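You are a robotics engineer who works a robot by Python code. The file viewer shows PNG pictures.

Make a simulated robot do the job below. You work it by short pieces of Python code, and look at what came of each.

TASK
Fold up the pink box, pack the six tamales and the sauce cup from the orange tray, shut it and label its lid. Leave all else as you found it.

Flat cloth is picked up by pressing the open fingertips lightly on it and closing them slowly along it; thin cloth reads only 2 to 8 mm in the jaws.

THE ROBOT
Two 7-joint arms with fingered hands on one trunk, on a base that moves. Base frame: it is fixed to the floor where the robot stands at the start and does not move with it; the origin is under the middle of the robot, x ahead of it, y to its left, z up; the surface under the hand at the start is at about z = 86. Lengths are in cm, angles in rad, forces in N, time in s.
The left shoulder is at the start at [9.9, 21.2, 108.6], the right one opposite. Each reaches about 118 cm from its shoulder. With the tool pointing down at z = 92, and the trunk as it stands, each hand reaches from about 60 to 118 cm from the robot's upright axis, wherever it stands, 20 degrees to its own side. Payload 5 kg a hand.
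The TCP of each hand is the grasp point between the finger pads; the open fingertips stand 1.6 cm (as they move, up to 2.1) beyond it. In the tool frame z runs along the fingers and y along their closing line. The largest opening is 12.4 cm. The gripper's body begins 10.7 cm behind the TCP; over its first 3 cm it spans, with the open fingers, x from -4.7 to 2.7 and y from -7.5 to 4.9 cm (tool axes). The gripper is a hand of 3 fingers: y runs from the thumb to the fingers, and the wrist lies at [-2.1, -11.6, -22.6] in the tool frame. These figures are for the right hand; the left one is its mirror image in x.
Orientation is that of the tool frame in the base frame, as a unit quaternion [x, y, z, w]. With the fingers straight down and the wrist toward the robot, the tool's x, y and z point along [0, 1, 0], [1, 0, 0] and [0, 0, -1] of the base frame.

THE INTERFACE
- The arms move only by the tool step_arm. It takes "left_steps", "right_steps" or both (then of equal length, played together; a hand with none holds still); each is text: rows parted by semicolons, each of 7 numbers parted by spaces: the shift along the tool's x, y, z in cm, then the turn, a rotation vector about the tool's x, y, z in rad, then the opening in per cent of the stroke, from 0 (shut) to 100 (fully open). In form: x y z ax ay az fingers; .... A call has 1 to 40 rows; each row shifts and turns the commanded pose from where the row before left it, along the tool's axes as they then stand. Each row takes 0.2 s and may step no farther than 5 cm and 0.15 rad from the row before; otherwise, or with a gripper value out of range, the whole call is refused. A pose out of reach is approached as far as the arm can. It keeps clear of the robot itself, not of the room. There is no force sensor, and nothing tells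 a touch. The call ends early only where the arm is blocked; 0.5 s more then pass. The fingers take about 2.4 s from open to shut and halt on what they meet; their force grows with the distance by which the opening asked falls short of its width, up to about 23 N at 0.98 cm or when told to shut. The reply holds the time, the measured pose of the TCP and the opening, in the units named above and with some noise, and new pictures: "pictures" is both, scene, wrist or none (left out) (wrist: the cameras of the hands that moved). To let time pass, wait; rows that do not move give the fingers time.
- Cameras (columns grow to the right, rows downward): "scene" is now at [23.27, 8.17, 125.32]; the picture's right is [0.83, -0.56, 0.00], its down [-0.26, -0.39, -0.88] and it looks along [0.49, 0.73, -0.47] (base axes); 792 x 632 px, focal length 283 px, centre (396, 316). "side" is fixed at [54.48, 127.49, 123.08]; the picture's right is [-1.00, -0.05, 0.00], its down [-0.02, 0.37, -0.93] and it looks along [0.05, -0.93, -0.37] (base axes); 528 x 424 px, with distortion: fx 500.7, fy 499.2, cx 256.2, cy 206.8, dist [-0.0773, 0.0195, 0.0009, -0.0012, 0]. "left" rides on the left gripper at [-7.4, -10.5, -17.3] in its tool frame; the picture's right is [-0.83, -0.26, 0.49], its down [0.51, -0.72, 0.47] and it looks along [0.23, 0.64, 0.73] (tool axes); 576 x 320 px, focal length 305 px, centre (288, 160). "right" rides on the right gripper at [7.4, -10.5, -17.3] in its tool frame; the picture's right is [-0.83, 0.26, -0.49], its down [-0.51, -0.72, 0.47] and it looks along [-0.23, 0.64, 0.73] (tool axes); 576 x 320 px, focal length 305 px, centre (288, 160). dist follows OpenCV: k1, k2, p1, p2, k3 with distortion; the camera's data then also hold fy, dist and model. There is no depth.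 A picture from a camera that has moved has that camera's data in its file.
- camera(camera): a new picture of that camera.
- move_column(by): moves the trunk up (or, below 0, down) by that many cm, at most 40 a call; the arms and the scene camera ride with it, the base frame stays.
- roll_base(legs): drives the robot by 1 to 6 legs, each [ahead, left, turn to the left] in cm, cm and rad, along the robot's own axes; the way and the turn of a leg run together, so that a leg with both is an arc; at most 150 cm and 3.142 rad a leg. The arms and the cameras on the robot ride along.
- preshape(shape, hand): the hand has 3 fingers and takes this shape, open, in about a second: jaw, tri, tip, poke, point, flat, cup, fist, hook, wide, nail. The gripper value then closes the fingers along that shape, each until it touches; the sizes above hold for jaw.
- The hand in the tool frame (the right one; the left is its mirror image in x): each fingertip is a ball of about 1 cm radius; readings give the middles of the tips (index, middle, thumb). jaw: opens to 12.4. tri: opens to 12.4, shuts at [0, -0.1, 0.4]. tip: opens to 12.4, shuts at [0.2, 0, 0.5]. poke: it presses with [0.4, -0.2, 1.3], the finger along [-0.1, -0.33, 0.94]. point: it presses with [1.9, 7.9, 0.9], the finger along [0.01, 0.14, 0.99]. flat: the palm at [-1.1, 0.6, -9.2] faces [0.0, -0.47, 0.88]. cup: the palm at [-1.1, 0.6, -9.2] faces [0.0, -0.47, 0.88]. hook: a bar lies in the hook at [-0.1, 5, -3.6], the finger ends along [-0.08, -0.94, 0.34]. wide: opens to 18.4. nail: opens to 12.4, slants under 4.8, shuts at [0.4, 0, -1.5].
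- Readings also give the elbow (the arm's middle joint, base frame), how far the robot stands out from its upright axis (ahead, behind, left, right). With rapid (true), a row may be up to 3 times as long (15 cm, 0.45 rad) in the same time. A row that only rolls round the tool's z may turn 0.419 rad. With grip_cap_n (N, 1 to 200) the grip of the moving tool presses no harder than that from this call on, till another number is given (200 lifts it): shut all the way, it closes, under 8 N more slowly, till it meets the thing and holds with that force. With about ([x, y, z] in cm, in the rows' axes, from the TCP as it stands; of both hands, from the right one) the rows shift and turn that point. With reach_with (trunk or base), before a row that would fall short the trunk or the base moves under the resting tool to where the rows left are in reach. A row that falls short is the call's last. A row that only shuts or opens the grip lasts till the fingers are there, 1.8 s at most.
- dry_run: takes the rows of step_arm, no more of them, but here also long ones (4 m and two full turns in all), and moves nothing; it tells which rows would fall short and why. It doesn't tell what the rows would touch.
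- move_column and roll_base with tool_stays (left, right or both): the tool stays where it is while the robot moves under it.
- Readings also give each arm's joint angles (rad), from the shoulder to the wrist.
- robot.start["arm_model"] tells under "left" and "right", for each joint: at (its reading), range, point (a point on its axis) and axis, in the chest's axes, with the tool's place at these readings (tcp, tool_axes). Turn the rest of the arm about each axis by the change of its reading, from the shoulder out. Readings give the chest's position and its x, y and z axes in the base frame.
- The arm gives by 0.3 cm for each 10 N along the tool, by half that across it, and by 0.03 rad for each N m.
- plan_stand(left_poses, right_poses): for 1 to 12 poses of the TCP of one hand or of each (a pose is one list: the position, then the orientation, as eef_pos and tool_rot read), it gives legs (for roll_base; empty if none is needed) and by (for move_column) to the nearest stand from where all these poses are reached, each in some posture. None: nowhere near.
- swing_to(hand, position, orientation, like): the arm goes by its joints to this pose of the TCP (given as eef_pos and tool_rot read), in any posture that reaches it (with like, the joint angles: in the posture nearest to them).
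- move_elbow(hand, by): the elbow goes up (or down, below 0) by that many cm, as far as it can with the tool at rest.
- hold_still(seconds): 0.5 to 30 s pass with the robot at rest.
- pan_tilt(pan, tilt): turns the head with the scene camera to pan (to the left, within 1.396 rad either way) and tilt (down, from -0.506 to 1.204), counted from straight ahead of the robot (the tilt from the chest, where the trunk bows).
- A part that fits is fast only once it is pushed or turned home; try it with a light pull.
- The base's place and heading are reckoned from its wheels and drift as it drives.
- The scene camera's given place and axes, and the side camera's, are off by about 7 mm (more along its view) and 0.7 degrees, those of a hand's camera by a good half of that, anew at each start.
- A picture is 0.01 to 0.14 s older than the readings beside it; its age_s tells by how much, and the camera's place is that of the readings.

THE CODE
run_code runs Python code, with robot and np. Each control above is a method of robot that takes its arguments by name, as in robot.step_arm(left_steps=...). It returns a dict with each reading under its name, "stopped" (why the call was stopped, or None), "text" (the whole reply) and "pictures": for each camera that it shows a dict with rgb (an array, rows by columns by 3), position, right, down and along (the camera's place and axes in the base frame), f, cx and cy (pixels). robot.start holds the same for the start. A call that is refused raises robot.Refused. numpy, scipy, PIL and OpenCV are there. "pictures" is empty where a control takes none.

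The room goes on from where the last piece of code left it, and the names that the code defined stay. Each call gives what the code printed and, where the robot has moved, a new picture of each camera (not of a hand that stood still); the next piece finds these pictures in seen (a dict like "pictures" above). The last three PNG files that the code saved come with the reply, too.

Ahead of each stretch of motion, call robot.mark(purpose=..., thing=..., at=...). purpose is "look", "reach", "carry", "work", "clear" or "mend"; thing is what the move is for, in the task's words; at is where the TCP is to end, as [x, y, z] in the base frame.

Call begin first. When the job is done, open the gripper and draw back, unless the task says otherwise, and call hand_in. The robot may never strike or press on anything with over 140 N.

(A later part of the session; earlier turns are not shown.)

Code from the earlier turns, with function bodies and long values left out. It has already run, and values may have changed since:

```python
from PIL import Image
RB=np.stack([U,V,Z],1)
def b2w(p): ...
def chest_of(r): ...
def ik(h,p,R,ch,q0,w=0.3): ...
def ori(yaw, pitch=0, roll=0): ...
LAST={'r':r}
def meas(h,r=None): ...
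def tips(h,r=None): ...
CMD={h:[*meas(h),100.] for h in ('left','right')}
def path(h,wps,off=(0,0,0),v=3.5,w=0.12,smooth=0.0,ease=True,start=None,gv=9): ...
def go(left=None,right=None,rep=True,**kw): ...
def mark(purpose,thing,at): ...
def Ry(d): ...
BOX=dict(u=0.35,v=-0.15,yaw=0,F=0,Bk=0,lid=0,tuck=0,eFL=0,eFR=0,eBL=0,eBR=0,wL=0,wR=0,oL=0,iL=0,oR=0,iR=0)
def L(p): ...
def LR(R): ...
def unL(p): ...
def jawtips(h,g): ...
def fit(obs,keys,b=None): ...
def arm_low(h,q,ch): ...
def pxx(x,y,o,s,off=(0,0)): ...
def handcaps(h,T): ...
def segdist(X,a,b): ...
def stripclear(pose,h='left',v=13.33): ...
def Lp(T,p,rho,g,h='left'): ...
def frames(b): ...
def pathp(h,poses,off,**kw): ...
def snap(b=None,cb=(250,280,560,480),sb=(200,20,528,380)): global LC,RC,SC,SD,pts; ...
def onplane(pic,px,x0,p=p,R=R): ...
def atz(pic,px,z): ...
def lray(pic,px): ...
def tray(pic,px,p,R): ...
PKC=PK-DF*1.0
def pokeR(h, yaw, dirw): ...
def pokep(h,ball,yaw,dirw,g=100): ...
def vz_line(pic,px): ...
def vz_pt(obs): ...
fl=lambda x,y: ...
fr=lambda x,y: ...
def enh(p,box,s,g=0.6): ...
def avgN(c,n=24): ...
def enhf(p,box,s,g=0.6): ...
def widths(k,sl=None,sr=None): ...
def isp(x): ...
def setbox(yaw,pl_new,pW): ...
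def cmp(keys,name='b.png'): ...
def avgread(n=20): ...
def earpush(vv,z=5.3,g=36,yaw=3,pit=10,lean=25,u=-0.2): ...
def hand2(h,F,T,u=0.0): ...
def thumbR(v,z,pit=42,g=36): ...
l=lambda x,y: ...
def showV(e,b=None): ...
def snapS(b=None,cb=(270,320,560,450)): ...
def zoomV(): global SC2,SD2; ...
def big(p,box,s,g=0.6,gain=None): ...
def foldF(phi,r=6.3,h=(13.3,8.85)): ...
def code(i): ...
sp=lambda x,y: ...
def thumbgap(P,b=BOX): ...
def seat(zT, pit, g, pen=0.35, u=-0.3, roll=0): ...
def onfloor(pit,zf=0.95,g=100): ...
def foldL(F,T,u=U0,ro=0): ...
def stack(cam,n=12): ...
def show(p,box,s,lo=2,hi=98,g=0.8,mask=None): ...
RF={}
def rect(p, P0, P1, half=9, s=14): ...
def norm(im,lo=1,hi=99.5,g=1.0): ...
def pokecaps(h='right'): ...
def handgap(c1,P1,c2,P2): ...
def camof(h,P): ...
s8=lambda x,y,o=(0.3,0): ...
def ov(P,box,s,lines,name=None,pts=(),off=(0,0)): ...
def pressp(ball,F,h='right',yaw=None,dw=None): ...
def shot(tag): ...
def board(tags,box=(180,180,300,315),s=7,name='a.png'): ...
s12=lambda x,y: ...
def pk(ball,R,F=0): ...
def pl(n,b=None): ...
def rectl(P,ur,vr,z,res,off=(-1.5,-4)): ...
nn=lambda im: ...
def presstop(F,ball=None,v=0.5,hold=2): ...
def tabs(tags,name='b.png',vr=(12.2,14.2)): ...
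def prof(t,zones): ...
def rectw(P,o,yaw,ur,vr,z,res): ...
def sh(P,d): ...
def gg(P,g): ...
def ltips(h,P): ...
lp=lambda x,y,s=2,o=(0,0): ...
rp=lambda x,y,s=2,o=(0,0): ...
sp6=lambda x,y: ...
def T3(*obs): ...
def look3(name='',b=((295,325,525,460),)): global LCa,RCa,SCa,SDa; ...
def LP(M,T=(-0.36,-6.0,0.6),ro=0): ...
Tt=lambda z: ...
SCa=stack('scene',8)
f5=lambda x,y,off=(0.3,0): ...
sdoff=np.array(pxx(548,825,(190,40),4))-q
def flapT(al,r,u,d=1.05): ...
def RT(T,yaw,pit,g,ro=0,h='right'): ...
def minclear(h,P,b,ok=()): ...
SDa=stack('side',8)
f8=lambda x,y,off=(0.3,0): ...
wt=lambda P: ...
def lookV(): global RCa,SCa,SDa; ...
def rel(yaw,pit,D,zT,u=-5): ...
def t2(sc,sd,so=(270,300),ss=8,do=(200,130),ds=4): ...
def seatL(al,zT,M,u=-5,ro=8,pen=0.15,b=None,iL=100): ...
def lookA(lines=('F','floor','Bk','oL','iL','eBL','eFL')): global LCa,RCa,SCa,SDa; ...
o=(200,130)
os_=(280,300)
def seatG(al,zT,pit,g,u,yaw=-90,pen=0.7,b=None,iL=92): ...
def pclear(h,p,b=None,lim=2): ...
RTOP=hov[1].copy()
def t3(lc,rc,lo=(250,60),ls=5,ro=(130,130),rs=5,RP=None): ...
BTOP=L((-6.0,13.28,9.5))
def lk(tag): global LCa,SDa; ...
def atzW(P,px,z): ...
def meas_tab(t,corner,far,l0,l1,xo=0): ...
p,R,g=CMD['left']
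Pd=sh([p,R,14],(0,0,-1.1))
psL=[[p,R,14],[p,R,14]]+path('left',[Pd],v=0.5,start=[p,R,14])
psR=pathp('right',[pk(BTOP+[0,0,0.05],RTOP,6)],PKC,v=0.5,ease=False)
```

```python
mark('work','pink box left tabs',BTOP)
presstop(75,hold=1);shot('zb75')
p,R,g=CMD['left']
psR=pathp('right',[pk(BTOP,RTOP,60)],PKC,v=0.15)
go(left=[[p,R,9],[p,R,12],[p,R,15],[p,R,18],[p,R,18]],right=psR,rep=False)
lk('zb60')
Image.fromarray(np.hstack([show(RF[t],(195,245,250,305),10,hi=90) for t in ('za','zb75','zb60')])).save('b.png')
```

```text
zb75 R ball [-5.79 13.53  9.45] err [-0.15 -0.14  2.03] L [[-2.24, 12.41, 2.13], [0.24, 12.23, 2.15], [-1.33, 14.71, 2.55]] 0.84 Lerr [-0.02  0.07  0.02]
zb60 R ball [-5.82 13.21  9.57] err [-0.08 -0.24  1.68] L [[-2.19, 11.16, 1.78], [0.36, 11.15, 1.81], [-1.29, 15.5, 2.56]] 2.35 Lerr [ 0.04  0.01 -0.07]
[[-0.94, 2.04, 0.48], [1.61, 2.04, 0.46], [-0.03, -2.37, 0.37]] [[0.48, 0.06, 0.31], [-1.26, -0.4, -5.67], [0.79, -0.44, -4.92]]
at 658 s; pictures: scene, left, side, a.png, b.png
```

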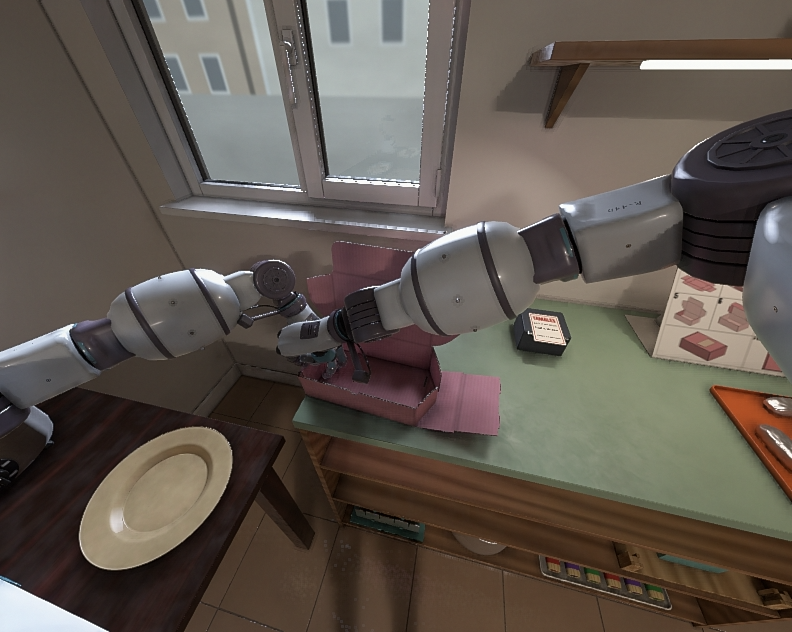

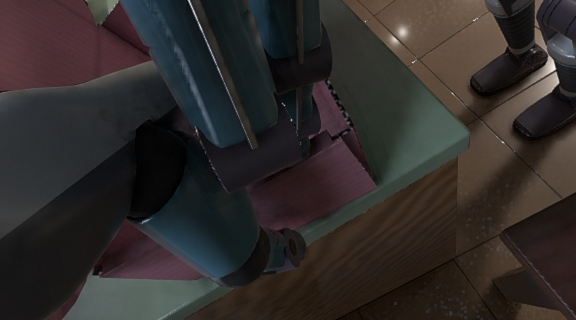

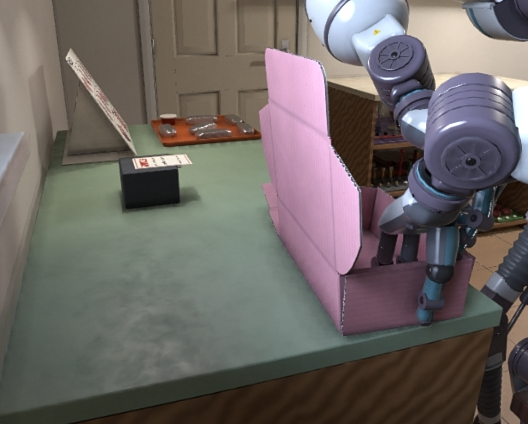

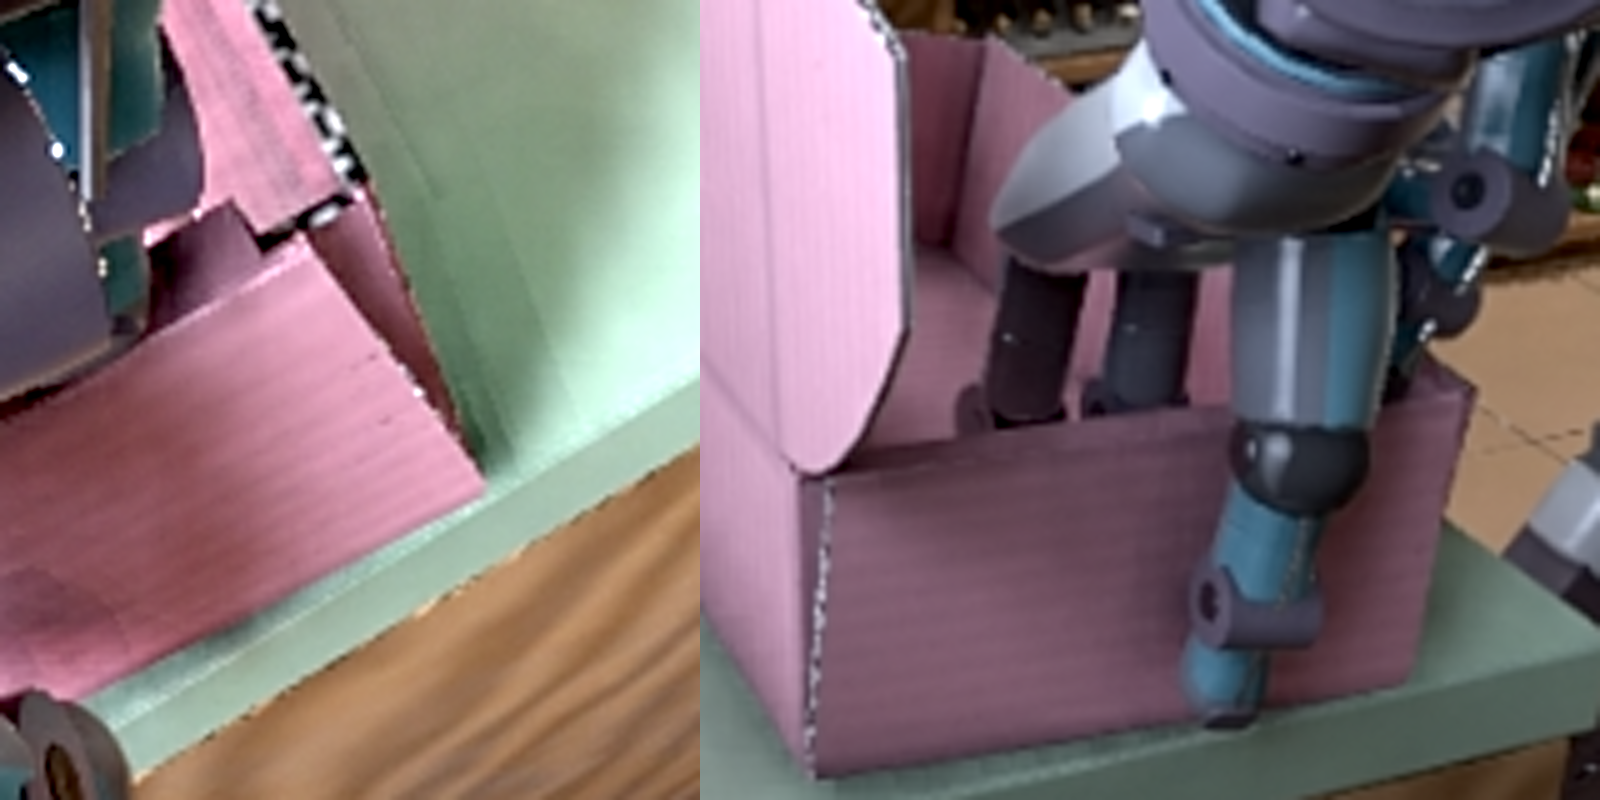

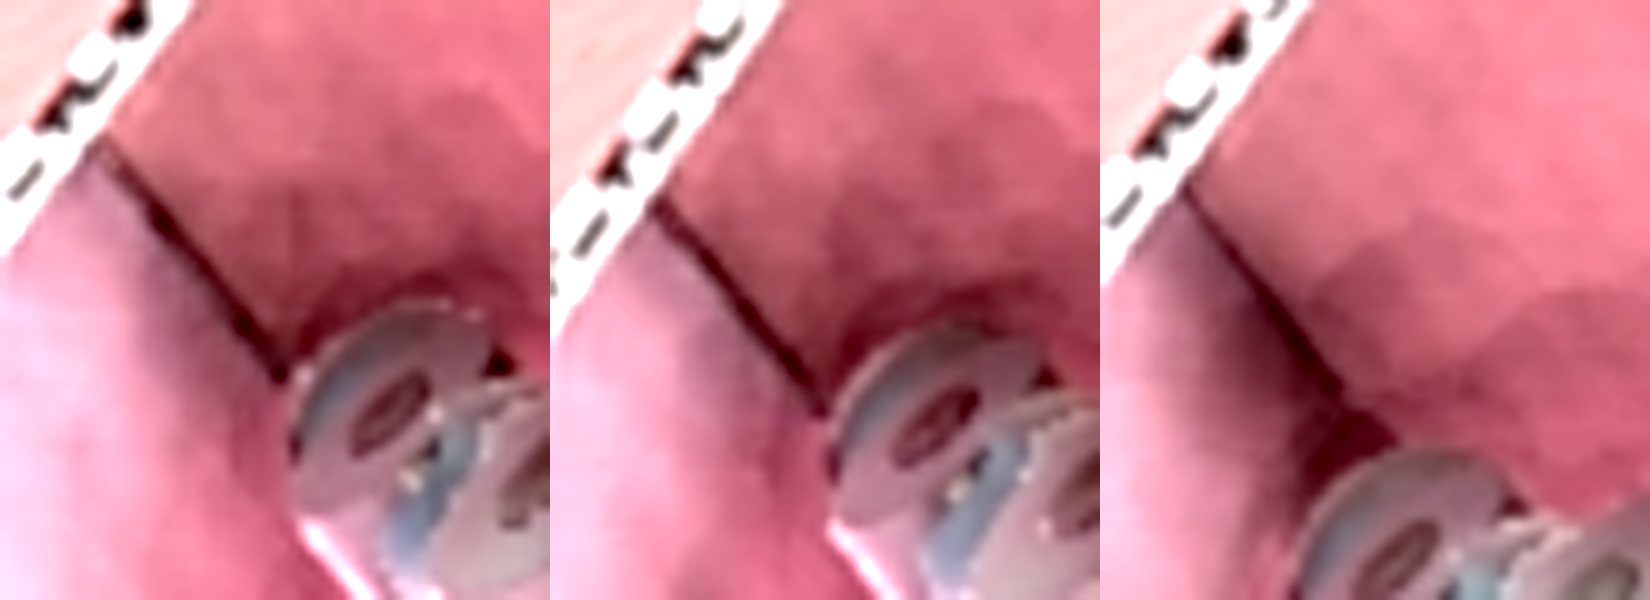

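```python
Image.fromarray(np.hstack([show(RF[t],(180,165,290,310),7,hi=97) for t in ('zb75','zb60')])).save('a.png')
Image.fromarray(np.hstack([show(RF[t],(240,175,290,225),14,hi=97) for t in ('z12','zb60')])).save('b.png')
```

```text
at 658 s; pictures: a.png, b.png
```

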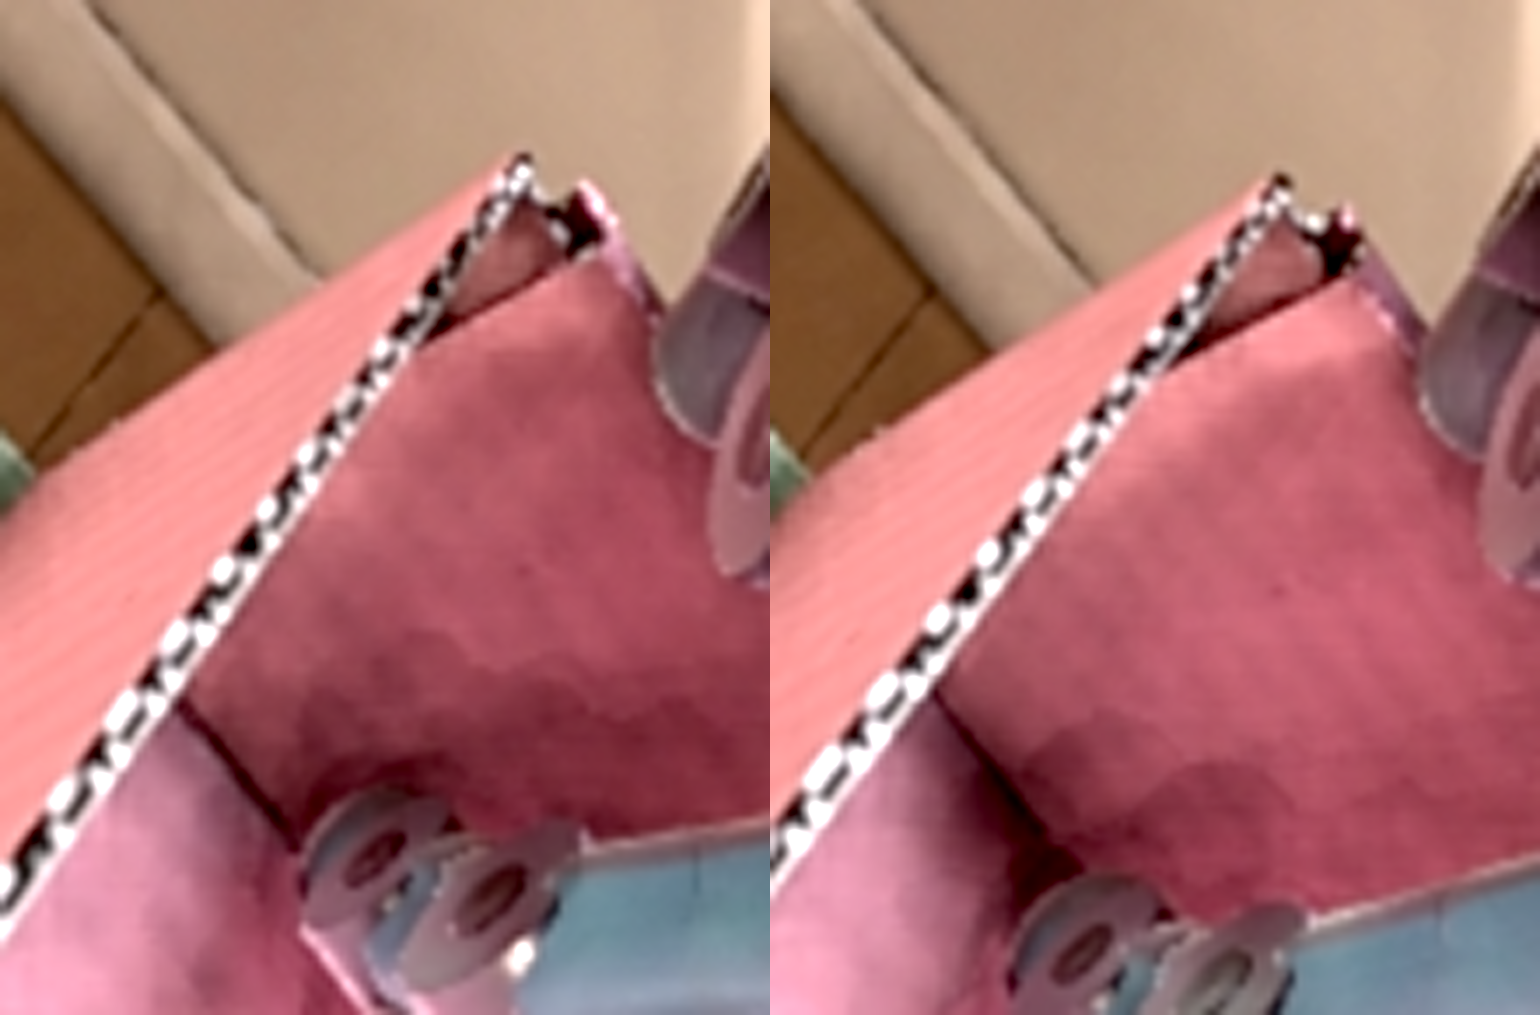

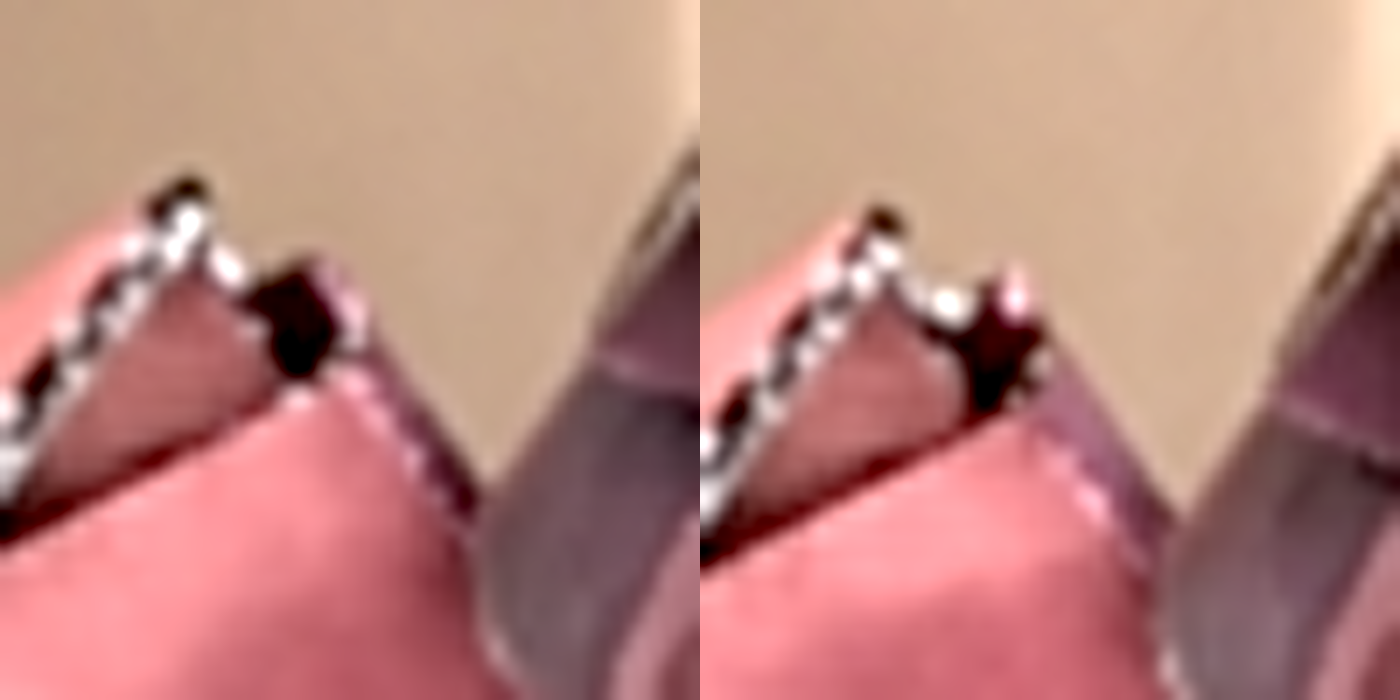

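```python
B2=BTOP+LR(np.eye(3))@np.array([0,-0.25,0])
presstop(78,ball=B2,v=0.25,hold=1);shot('zc78')
ps=pathp('right',[pk(B2+[0,0,1.3],RTOP,0)],PKC,v=1.2,ease=False)
mark('clear','pink box left wall top',ps[-1][0]);go(right=ps+[ps[-1]],rep=False)
lk('zd')
Image.fromarray(np.hstack([show(RF[t],(180,165,290,320),7,hi=97) for t in ('zc78','zd')])).save('b.png')
```

```text
zc78 R ball [-5.79 13.    9.53] err [-0.14 -0.1   2.17] L [[-2.23, 11.17, 1.79], [0.32, 11.17, 1.83], [-1.34, 15.51, 2.57]] 2.35 Lerr [-0.    0.02 -0.06]
zd R ball [-5.94 12.67 10.61] err [ 0.03 -0.23 -0.09] L [[-1.86, 11.16, 1.54], [0.63, 11.17, 1.53], [-0.98, 15.6, 2.34]] 2.36 Lerr [ 0.35  0.1  -0.29]
[[-0.91, 2.14, 0.49], [1.58, 2.13, 0.51], [-0.03, -2.37, 0.37]] [[0.54, -0.02, 0.42], [-1.26, -0.4, -5.67], [0.79, -0.44, -4.92]]
at 661 s; pictures: scene, right, side, a.png, b.png
```

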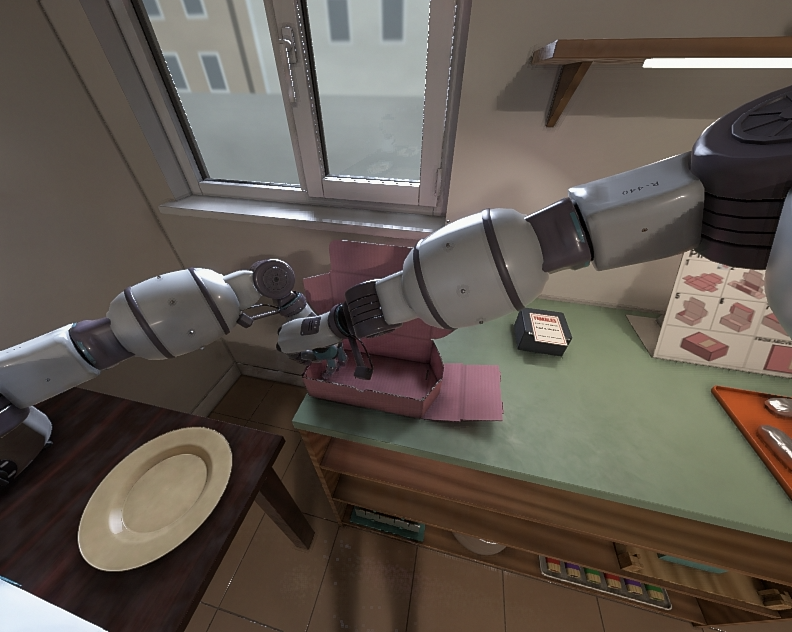

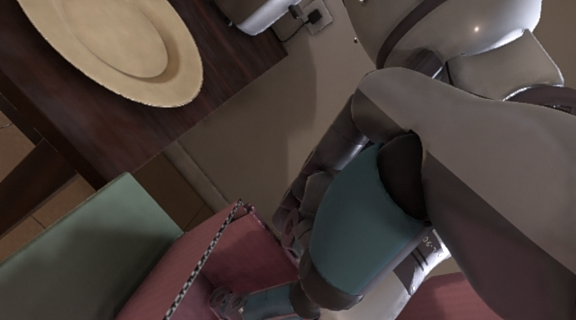

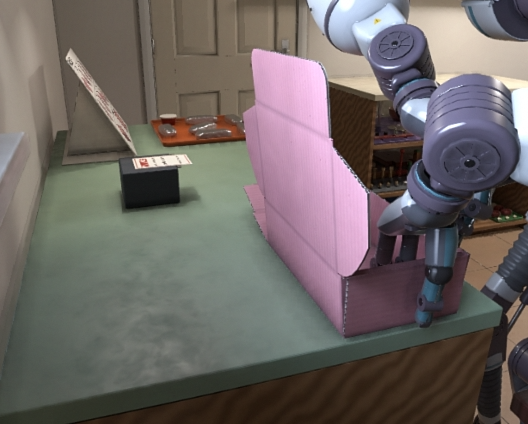

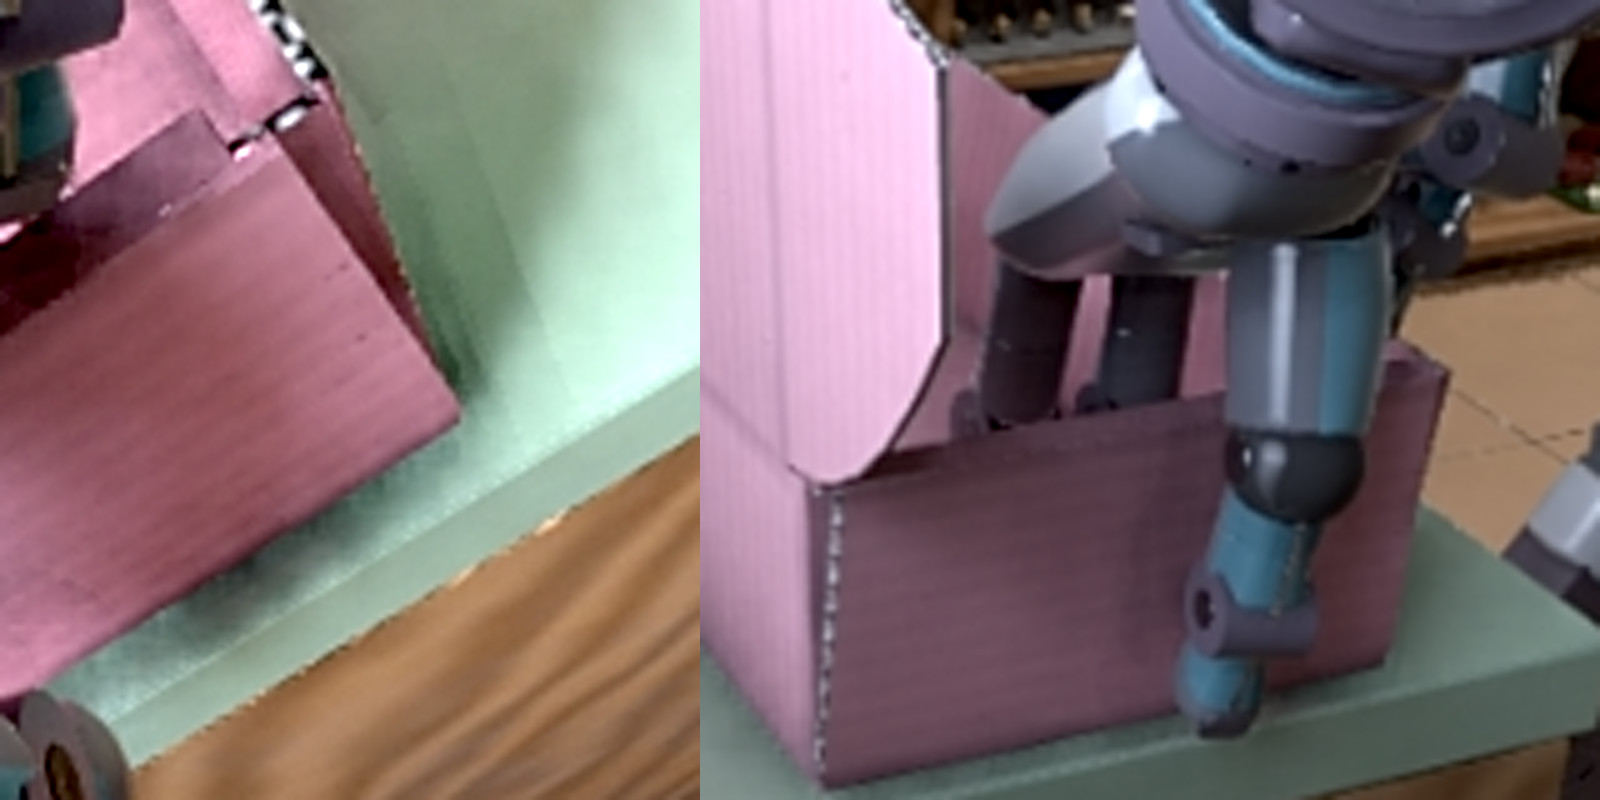

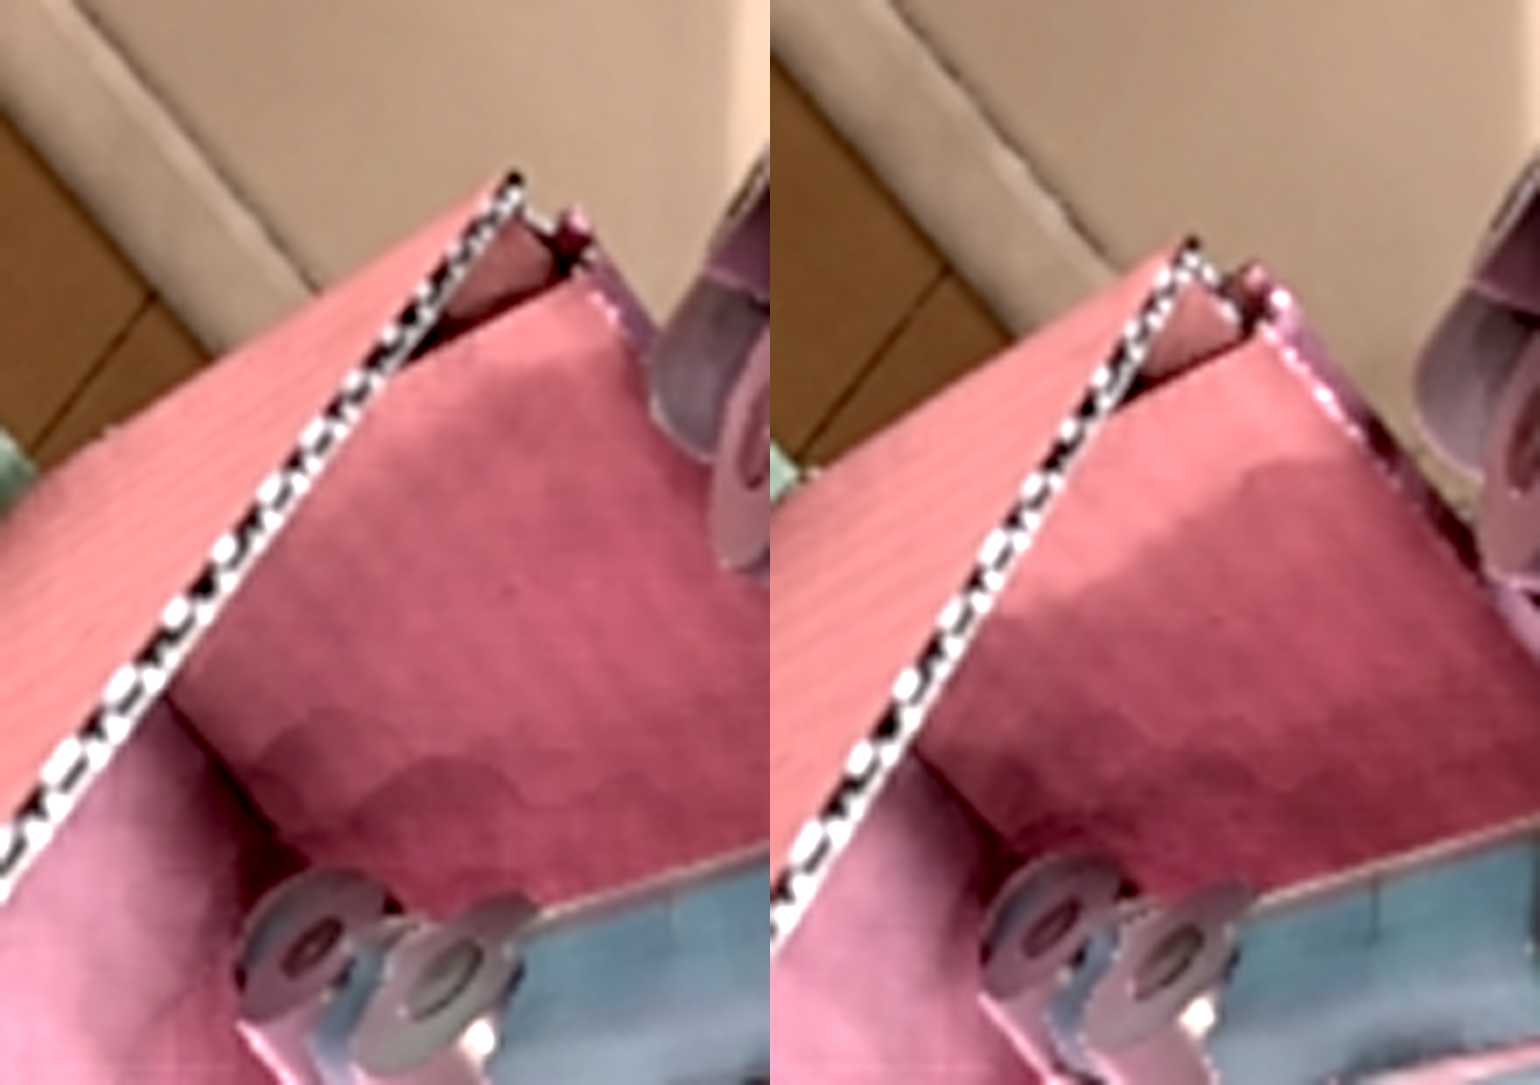

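```python
meas_tab('zc78',(515,185),(0,868),(170,700),(275,835))
meas_tab('zd',(1192,248),(775,912),(925,755),(1005,845),770)
BOX.update(iL=180,oL=90,F=86,Bk=86,yaw=4,u=-0.2,v=13.1)
lookA(('F','floor','Bk','oL','eBR','eFR','oR','iR'))
```

```text
zc78 yaw -3.7 line (u,v) rel corner [(np.float64(3.76), np.float64(-0.21)), (np.float64(5.93), np.float64(-0.21))]
zd yaw 1.2 line (u,v) rel corner [(np.float64(4.45), np.float64(-0.21)), (np.float64(6.07), np.float64(-0.25))]
L [[-2.2, 12.06, 1.54], [0.28, 11.83, 1.53], [-0.91, 16.4, 2.34]] R [[-6.12, 13.94, 10.61], [-6.23, 12.12, 16.7], [-7.9, 12.05, 15.3]] 2.36 0.01
at 661 s; pictures: a.png, c.png, b.png
```

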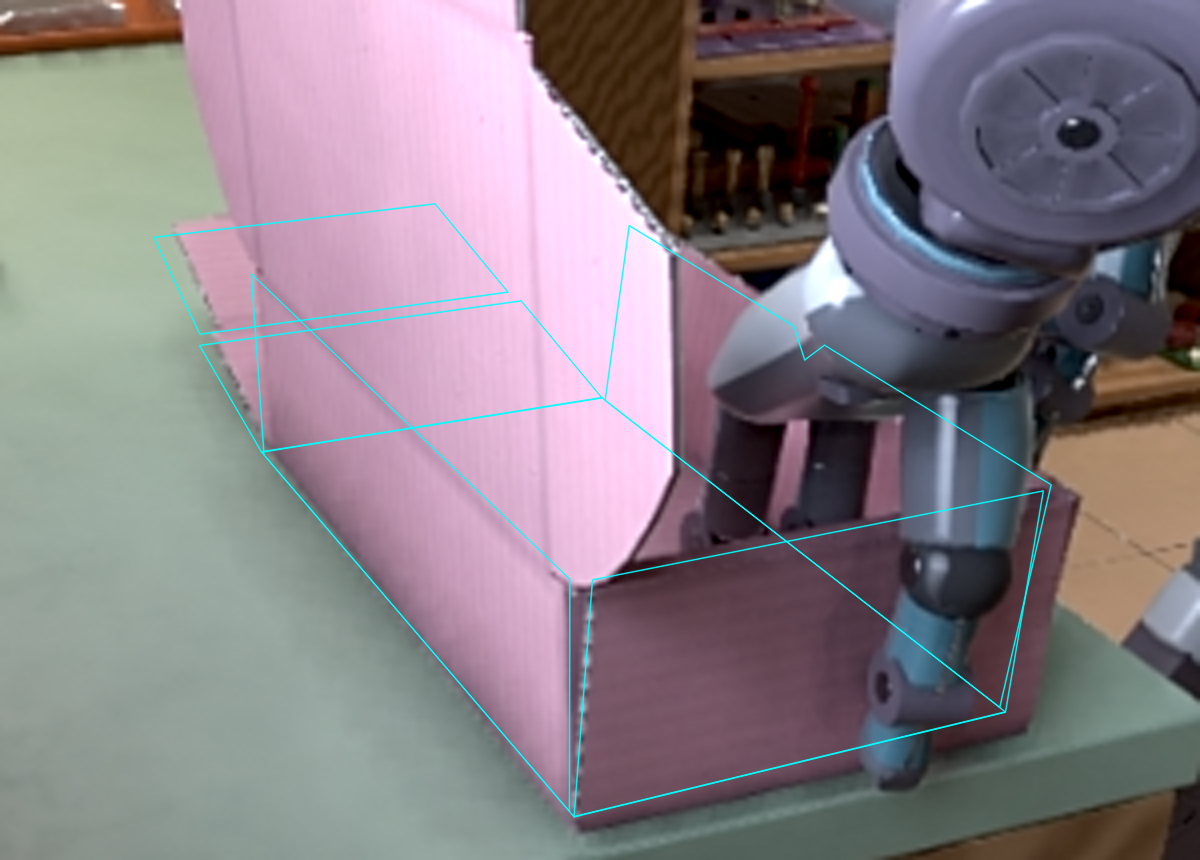

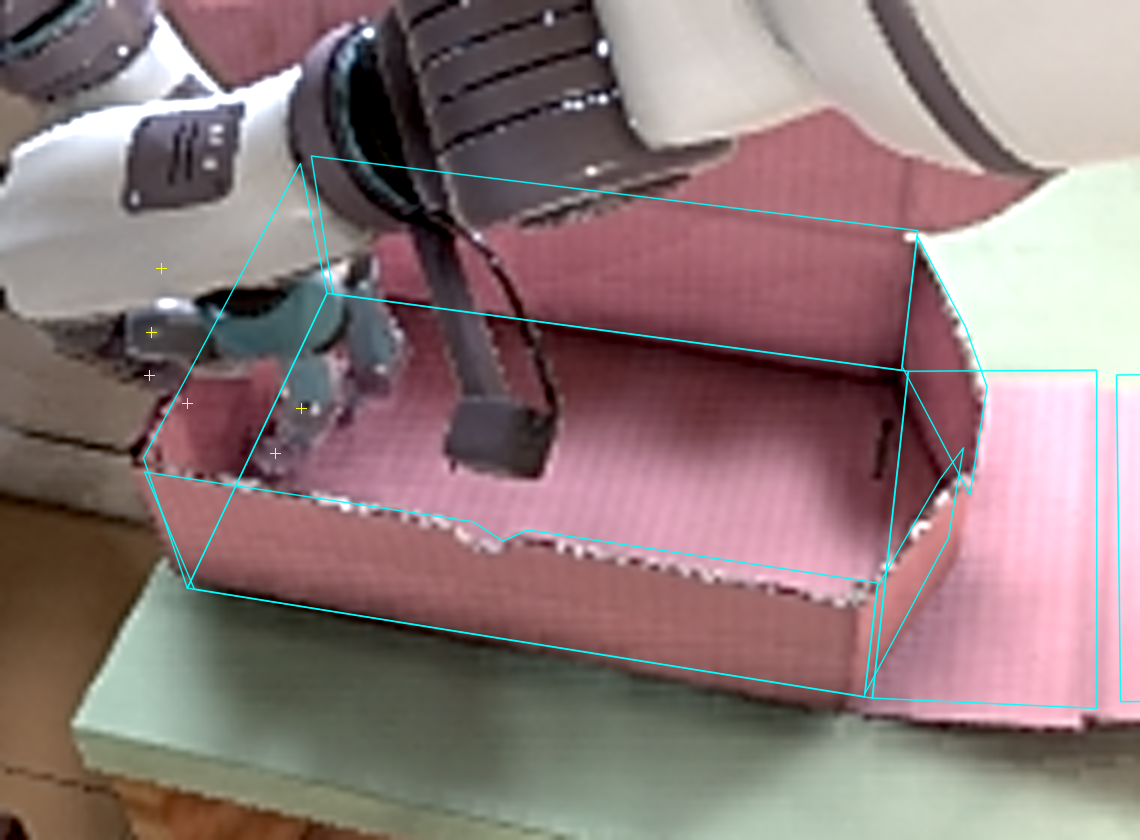

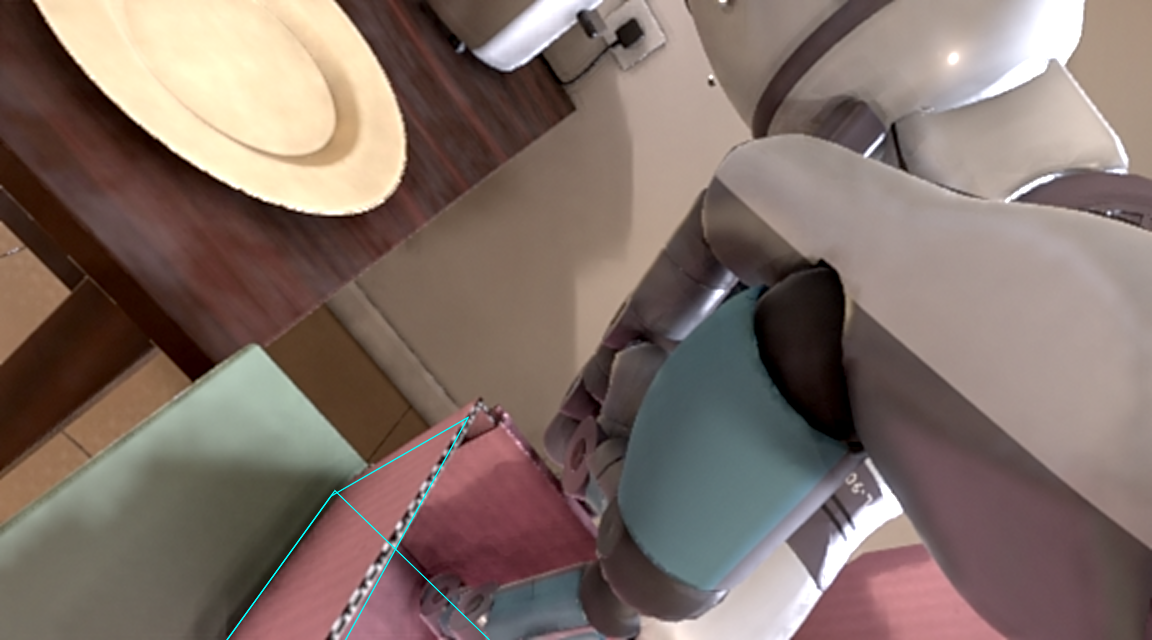

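```python
obs=[(SDa,('Bk',(8.3,13.45)),pxx(567,583,o,4,sdoff)),(SDa,('floor',(8.2,13.75)),pxx(580,828,o,4,sdoff)),(SDa,('floor',(-8.2,13.75)),pxx(1026,727,o,4,sdoff)),(SDa,('F',(-8.3,13.45)),pxx(1076,494,o,4,sdoff)),
(SCa,('F',(-7.3,0)),pxx(490,548,os_,6,(0.3,0))),(SCa,('floor',(8.2,-13.45)),pxx(905,382,os_,6,(0.3,0))),(SCa,('F',(-8.3,-13.45)),pxx(862,600,os_,6,(0.3,0))),(SCa,('Bk',(8.3,-13.45)),pxx(918,238,os_,6,(0.3,0))),(SCa,('F',(-8.3,13.45)),pxx(138,465,os_,6,(0.3,0)))]
BOX.update(fit(obs,['u','v','yaw','F','Bk']))
print([unL(t).round(2) for t in tips('left')])
Sp=seen['scene'] if 'scene' in seen else SCa
for px,z in (((712,388),2.0),((792,490),2.0),((792,396),2.0),((765,405),3.5),((760,428),3)): print(px,atzW(SCa,px,z).round(1))
for px,z in (((150,121),2.0),((160,143),2.0),((168,116),5),((245,139),2)): print(px,atzW(SDa,(px[0]-5,px[1]),z).round(1))
r=LAST['r'];print({k:r[k] for k in r if 'chest' in k or 'base' in k})
print([ (j['range']) for j in robot.start['arm_model']['right']['joints']] if 'joints' in robot.start['arm_model']['right'] else robot.start['arm_model']['right'])
```

```text
{'u': -0.7, 'v': 13.5, 'yaw': 2.6, 'F': 85.8, 'Bk': 83.8} res 2.1
[array([-2.03, 11.56,  1.54]), array([ 0.45, 11.4 ,  1.53]), array([-0.85, 15.93,  2.34])]
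(712, 388) [ 15.5 -66.9   2. ]
(792, 490) [ -6.8 -68.1   2. ]
(792, 396) [ 17.4 -83.8   2. ]
(765, 405) [ 11.5 -74.    3.5]
(760, 428) [  5.2 -69.7   3. ]
(150, 121) [ 20.8 -97.8   2. ]
(160, 143) [ 20.3 -66.4   2. ]
(168, 116) [ 15.4 -89.4   5. ]
(245, 139) [ -3.9 -64.1   2. ]
{'chest position': [-4.51, 23.72, 129.53], 'chest axes': [[0.8734, 0.2961, -0.3867], [-0.3211, 0.947, -0.0002], [0.3661, 0.1244, 0.9222]]}
{'at': [1.89979, 0.37298, -0.96901, 2.04954, 0.79901, -2.00992, 1.21737], 'range': [[-1.15192, 2.96706], [-0.40143, 2.56563], [-2.56563, 2.56563], [0.03491, 2.51327], [-2.86234, 2.86234], [-2.00713, 2.00713], [-3.00197, 3.00197]], 'point': [[2.0, -12.79, 0.0], [2.0, -21.17, 0.0], [14.65, -26.4, 4.32], [44.53, -35.85, 16.67], [43.04, -23.74, 24.65], [33.54, 1.76, 37.36], [38.81, 1.76, 35.76]], 'axis': [[0.0, -1.0, 0.0], [0.3231, 0.0, -0.9464], [0.8813, -0.3643, 0.3009], [-0.4616, -0.5273, 0.7134], [-0.3161, 0.8492, 0.4231], [0.2721, -0.3461, 0.8979], [0.957, 0.0, -0.29]], 'slides': [False, False, False, False, False, False, False], 'tcp': [56.19, 3.89, 25.97], 'tool_axes': [[0.0, 1.0, 0.0], [0.8076, 0.0, 0.5898], [0.5898, -0.0001, -0.8076]]}
at 661 s; pictures: none, as the robot has not moved
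```

```python
def chain(h,poses,start=None,q=None,show_=True):
    r=LAST['r'];q=np.array(r[h+'_joint angles']) if q is None else q;ch=chest_of(r);st=start or CMD[h];out=[]
    for P in poses:
        mm=9;ee=0
        for (p,R,g) in path(h,[P],start=st,v=4,w=0.14,ease=False,gv=100):
            q,e,m=ik(h,b2w(p),RB@R,ch,q);mm=min(mm,m);ee=max(ee,e)
        st=P;out.append((round(mm,2),round(ee,2),q.round(2).tolist(),[x.round(0).tolist() for x in arm_low(h,q,ch)]))
    return out
def Rp(T,pit,g,yaw=90,ro=0):
    R=Ry(-ro)@ori(yaw,pit);return [L(np.array(T,float)-R@jawtips('right',g)[2]),LR(R),g]
B0_=dict(BOX)
for vc in (13.5,0,-8,-16):
    BOX.update(v=vc,u=-1.5,yaw=0)
    RS=[Rp((-2,-25,14),20,40,ro=15),Rp((0,-33,2.5),0,40,ro=10),Rp((0,-33.3,1.7),50,40,86),Rp((0,-26,11),56,40,86),Rp((-1.3,-14.8,14),58,40,88),Rp((-1.3,-14.6,6.8),52,52),Rp((-1.3,-14.5,6.1),35,26),Rp((-1.3,-14.5,4.6),0,26),Rp((-1.3,-14.6,2.6),-8,6)]
    print('vc',vc)
    for x in chain('right',RS): print('  R',x)
BOX.update(B0_)
```

```text
vc 13.5
  R (np.float64(0.0), np.float64(0.0), [2.55, 0.7, -2.57, 2.11, 0.68, 0.27, 0.56], [[-11.0, -37.0, 42.0], [-24.0, -56.0, 61.0], [-6.0, -27.0, 33.0]])
  R (np.float64(0.0), np.float64(0.02), [2.4, 0.66, -2.57, 1.99, -0.71, 0.19, 1.9], [[-8.0, -36.0, 35.0], [-20.0, -54.0, 56.0], [-3.0, -28.0, 25.0]])
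  R (np.float64(0.16), np.float64(0.0), [1.52, 1.04, -1.68, 1.69, 0.06, 0.84, 1.0], [[-10.0, -51.0, 16.0], [-33.0, -66.0, 31.0], [-1.0, -43.0, 10.0]])
  R (np.float64(0.69), np.float64(0.0), [1.57, 1.01, -1.61, 1.82, 0.14, 0.73, 1.03], [[-10.0, -46.0, 21.0], [-31.0, -65.0, 32.0], [-1.0, -36.0, 17.0]])
  R (np.float64(0.64), np.float64(0.0), [1.57, 0.86, -1.57, 1.88, 0.18, 0.56, 1.02], [[-8.0, -37.0, 22.0], [-26.0, -61.0, 30.0], [-1.0, -25.0, 19.0]])
  R (np.float64(0.67), np.float64(0.0), [1.59, 0.8, -1.67, 1.8, 0.1, 0.57, 1.04], [[-7.0, -35.0, 19.0], [-24.0, -59.0, 29.0], [-1.0, -24.0, 15.0]])
  R (np.float64(0.6), np.float64(0.0), [1.88, 0.75, -1.96, 1.86, -0.03, 0.4, 1.25], [[-6.0, -33.0, 25.0], [-20.0, -57.0, 38.0], [-1.0, -21.0, 20.0]])
  R (np.float64(0.04), np.float64(0.0), [2.42, 0.24, -2.53, 1.86, -0.01, 0.21, 1.65], [[-4.0, -18.0, 38.0], [-14.0, -36.0, 61.0], [-1.0, -10.0, 28.0]])
  R (np.float64(0.0), np.float64(0.01), [2.43, 0.16, -2.57, 1.84, -0.35, 0.23, 2.03], [[-3.0, -16.0, 38.0], [-13.0, -33.0, 61.0], [-1.0, -8.0, 27.0]])
vc 0
  R (np.float64(0.0), np.float64(0.01), [2.57, 1.04, -2.57, 2.07, -0.12, 0.46, 1.15], [[-14.0, -50.0, 40.0], [-34.0, -67.0, 55.0], [-6.0, -40.0, 33.0]])
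  R (np.float64(0.0), np.float64(0.0), [2.41, 0.95, -2.57, 1.94, -0.72, 0.42, 1.68], [[-11.0, -49.0, 34.0], [-29.0, -65.0, 53.0], [-3.0, -41.0, 25.0]])
  R (np.float64(0.14), np.float64(0.0), [1.75, 1.13, -1.99, 1.54, 0.19, 1.12, 0.9], [[-11.0, -61.0, 18.0], [-35.0, -69.0, 36.0], [-1.0, -56.0, 10.0]])
  R (np.float64(0.59), np.float64(0.0), [1.82, 1.15, -1.93, 1.72, 0.27, 1.01, 0.95], [[-11.0, -57.0, 24.0], [-35.0, -69.0, 38.0], [-1.0, -50.0, 17.0]])
  R (np.float64(0.65), np.float64(0.0), [1.81, 1.05, -1.88, 1.85, 0.34, 0.83, 0.91], [[-10.0, -48.0, 25.0], [-31.0, -67.0, 38.0], [-1.0, -39.0, 19.0]])
  R (np.float64(0.62), np.float64(0.0), [1.79, 0.98, -1.94, 1.78, 0.26, 0.81, 0.9], [[-9.0, -47.0, 22.0], [-28.0, -65.0, 36.0], [-1.0, -37.0, 15.0]])
  R (np.float64(0.42), np.float64(0.0), [2.01, 0.93, -2.14, 1.85, 0.07, 0.61, 1.1], [[-8.0, -45.0, 27.0], [-26.0, -63.0, 42.0], [-1.0, -35.0, 20.0]])
  R (np.float64(0.0), np.float64(0.02), [2.43, 0.53, -2.57, 1.93, -0.34, 0.33, 1.75], [[-5.0, -32.0, 38.0], [-18.0, -49.0, 59.0], [-1.0, -23.0, 28.0]])
  R (np.float64(0.0), np.float64(0.01), [2.42, 0.49, -2.57, 1.92, -0.7, 0.34, 2.12], [[-5.0, -30.0, 37.0], [-17.0, -47.0, 59.0], [-1.0, -21.0, 27.0]])
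vc -8
  R (np.float64(0.0), np.float64(0.01), [2.6, 1.19, -2.57, 2.0, -0.29, 0.64, 1.24], [[-16.0, -56.0, 39.0], [-40.0, -71.0, 52.0], [-6.0, -48.0, 33.0]])
  R (np.float64(0.0), np.float64(0.0), [2.43, 1.09, -2.56, 1.87, -0.71, 0.57, 1.55], [[-12.0, -56.0, 34.0], [-34.0, -68.0, 51.0], [-3.0, -49.0, 25.0]])
  R (np.float64(0.11), np.float64(0.0), [1.84, 1.15, -2.13, 1.41, 0.23, 1.29, 0.88], [[-11.0, -67.0, 19.0], [-35.0, -69.0, 38.0], [-1.0, -64.0, 10.0]])
  R (np.float64(0.45), np.float64(0.0), [1.93, 1.2, -2.08, 1.62, 0.28, 1.18, 0.95], [[-12.0, -63.0, 24.0], [-37.0, -70.0, 40.0], [-1.0, -58.0, 17.0]])
  R (np.float64(0.5), np.float64(0.0), [1.93, 1.13, -2.04, 1.79, 0.35, 1.0, 0.91], [[-11.0, -54.0, 26.0], [-34.0, -69.0, 40.0], [-1.0, -47.0, 19.0]])
  R (np.float64(0.48), np.float64(0.0), [1.9, 1.06, -2.09, 1.73, 0.28, 0.97, 0.88], [[-10.0, -53.0, 23.0], [-31.0, -67.0, 39.0], [-1.0, -45.0, 15.0]])
  R (np.float64(0.32), np.float64(0.0), [2.09, 1.03, -2.24, 1.8, 0.07, 0.76, 1.07], [[-9.0, -51.0, 27.0], [-30.0, -66.0, 44.0], [-1.0, -43.0, 20.0]])
  R (np.float64(0.0), np.float64(0.0), [2.43, 0.72, -2.57, 1.93, -0.5, 0.44, 1.77], [[-7.0, -40.0, 37.0], [-22.0, -57.0, 57.0], [-1.0, -31.0, 28.0]])
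  R (np.float64(0.0), np.float64(0.01), [2.42, 0.67, -2.57, 1.92, -0.79, 0.45, 2.06], [[-6.0, -38.0, 36.0], [-21.0, -55.0, 57.0], [-1.0, -29.0, 27.0]])
vc -16
  R (np.float64(0.0), np.float64(0.01), [2.63, 1.32, -2.56, 1.9, -0.37, 0.83, 1.24], [[-18.0, -63.0, 38.0], [-44.0, -73.0, 49.0], [-6.0, -56.0, 33.0]])
  R (np.float64(0.0), np.float64(0.0), [2.44, 1.19, -2.56, 1.77, -0.68, 0.72, 1.42], [[-14.0, -62.0, 33.0], [-38.0, -71.0, 49.0], [-3.0, -57.0, 25.0]])
  R (np.float64(0.09), np.float64(0.0), [1.87, 1.15, -2.22, 1.24, 0.26, 1.47, 0.86], [[-12.0, -72.0, 19.0], [-35.0, -69.0, 38.0], [-1.0, -72.0, 10.0]])
  R (np.float64(0.35), np.float64(0.0), [2.0, 1.22, -2.18, 1.48, 0.28, 1.35, 0.96], [[-12.0, -68.0, 25.0], [-38.0, -71.0, 41.0], [-1.0, -66.0, 17.0]])
  R (np.float64(0.39), np.float64(0.0), [2.02, 1.19, -2.15, 1.7, 0.33, 1.16, 0.94], [[-12.0, -60.0, 26.0], [-36.0, -70.0, 42.0], [-1.0, -55.0, 19.0]])
  R (np.float64(0.38), np.float64(0.0), [1.97, 1.12, -2.19, 1.64, 0.27, 1.13, 0.89], [[-11.0, -59.0, 23.0], [-33.0, -68.0, 41.0], [-1.0, -53.0, 15.0]])
  R (np.float64(0.25), np.float64(0.0), [2.14, 1.1, -2.31, 1.72, 0.04, 0.91, 1.06], [[-10.0, -57.0, 28.0], [-33.0, -68.0, 44.0], [-1.0, -51.0, 20.0]])
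  R (np.float64(0.0), np.float64(0.0), [2.44, 0.88, -2.57, 1.89, -0.59, 0.57, 1.72], [[-8.0, -47.0, 36.0], [-27.0, -62.0, 55.0], [-1.0, -39.0, 28.0]])
  R (np.float64(0.0), np.float64(0.0), [2.42, 0.84, -2.57, 1.9, -0.82, 0.57, 1.95], [[-8.0, -46.0, 36.0], [-26.0, -61.0, 55.0], [-1.0, -37.0, 27.0]])
at 661 s; pictures: none, as the robot has not moved
```

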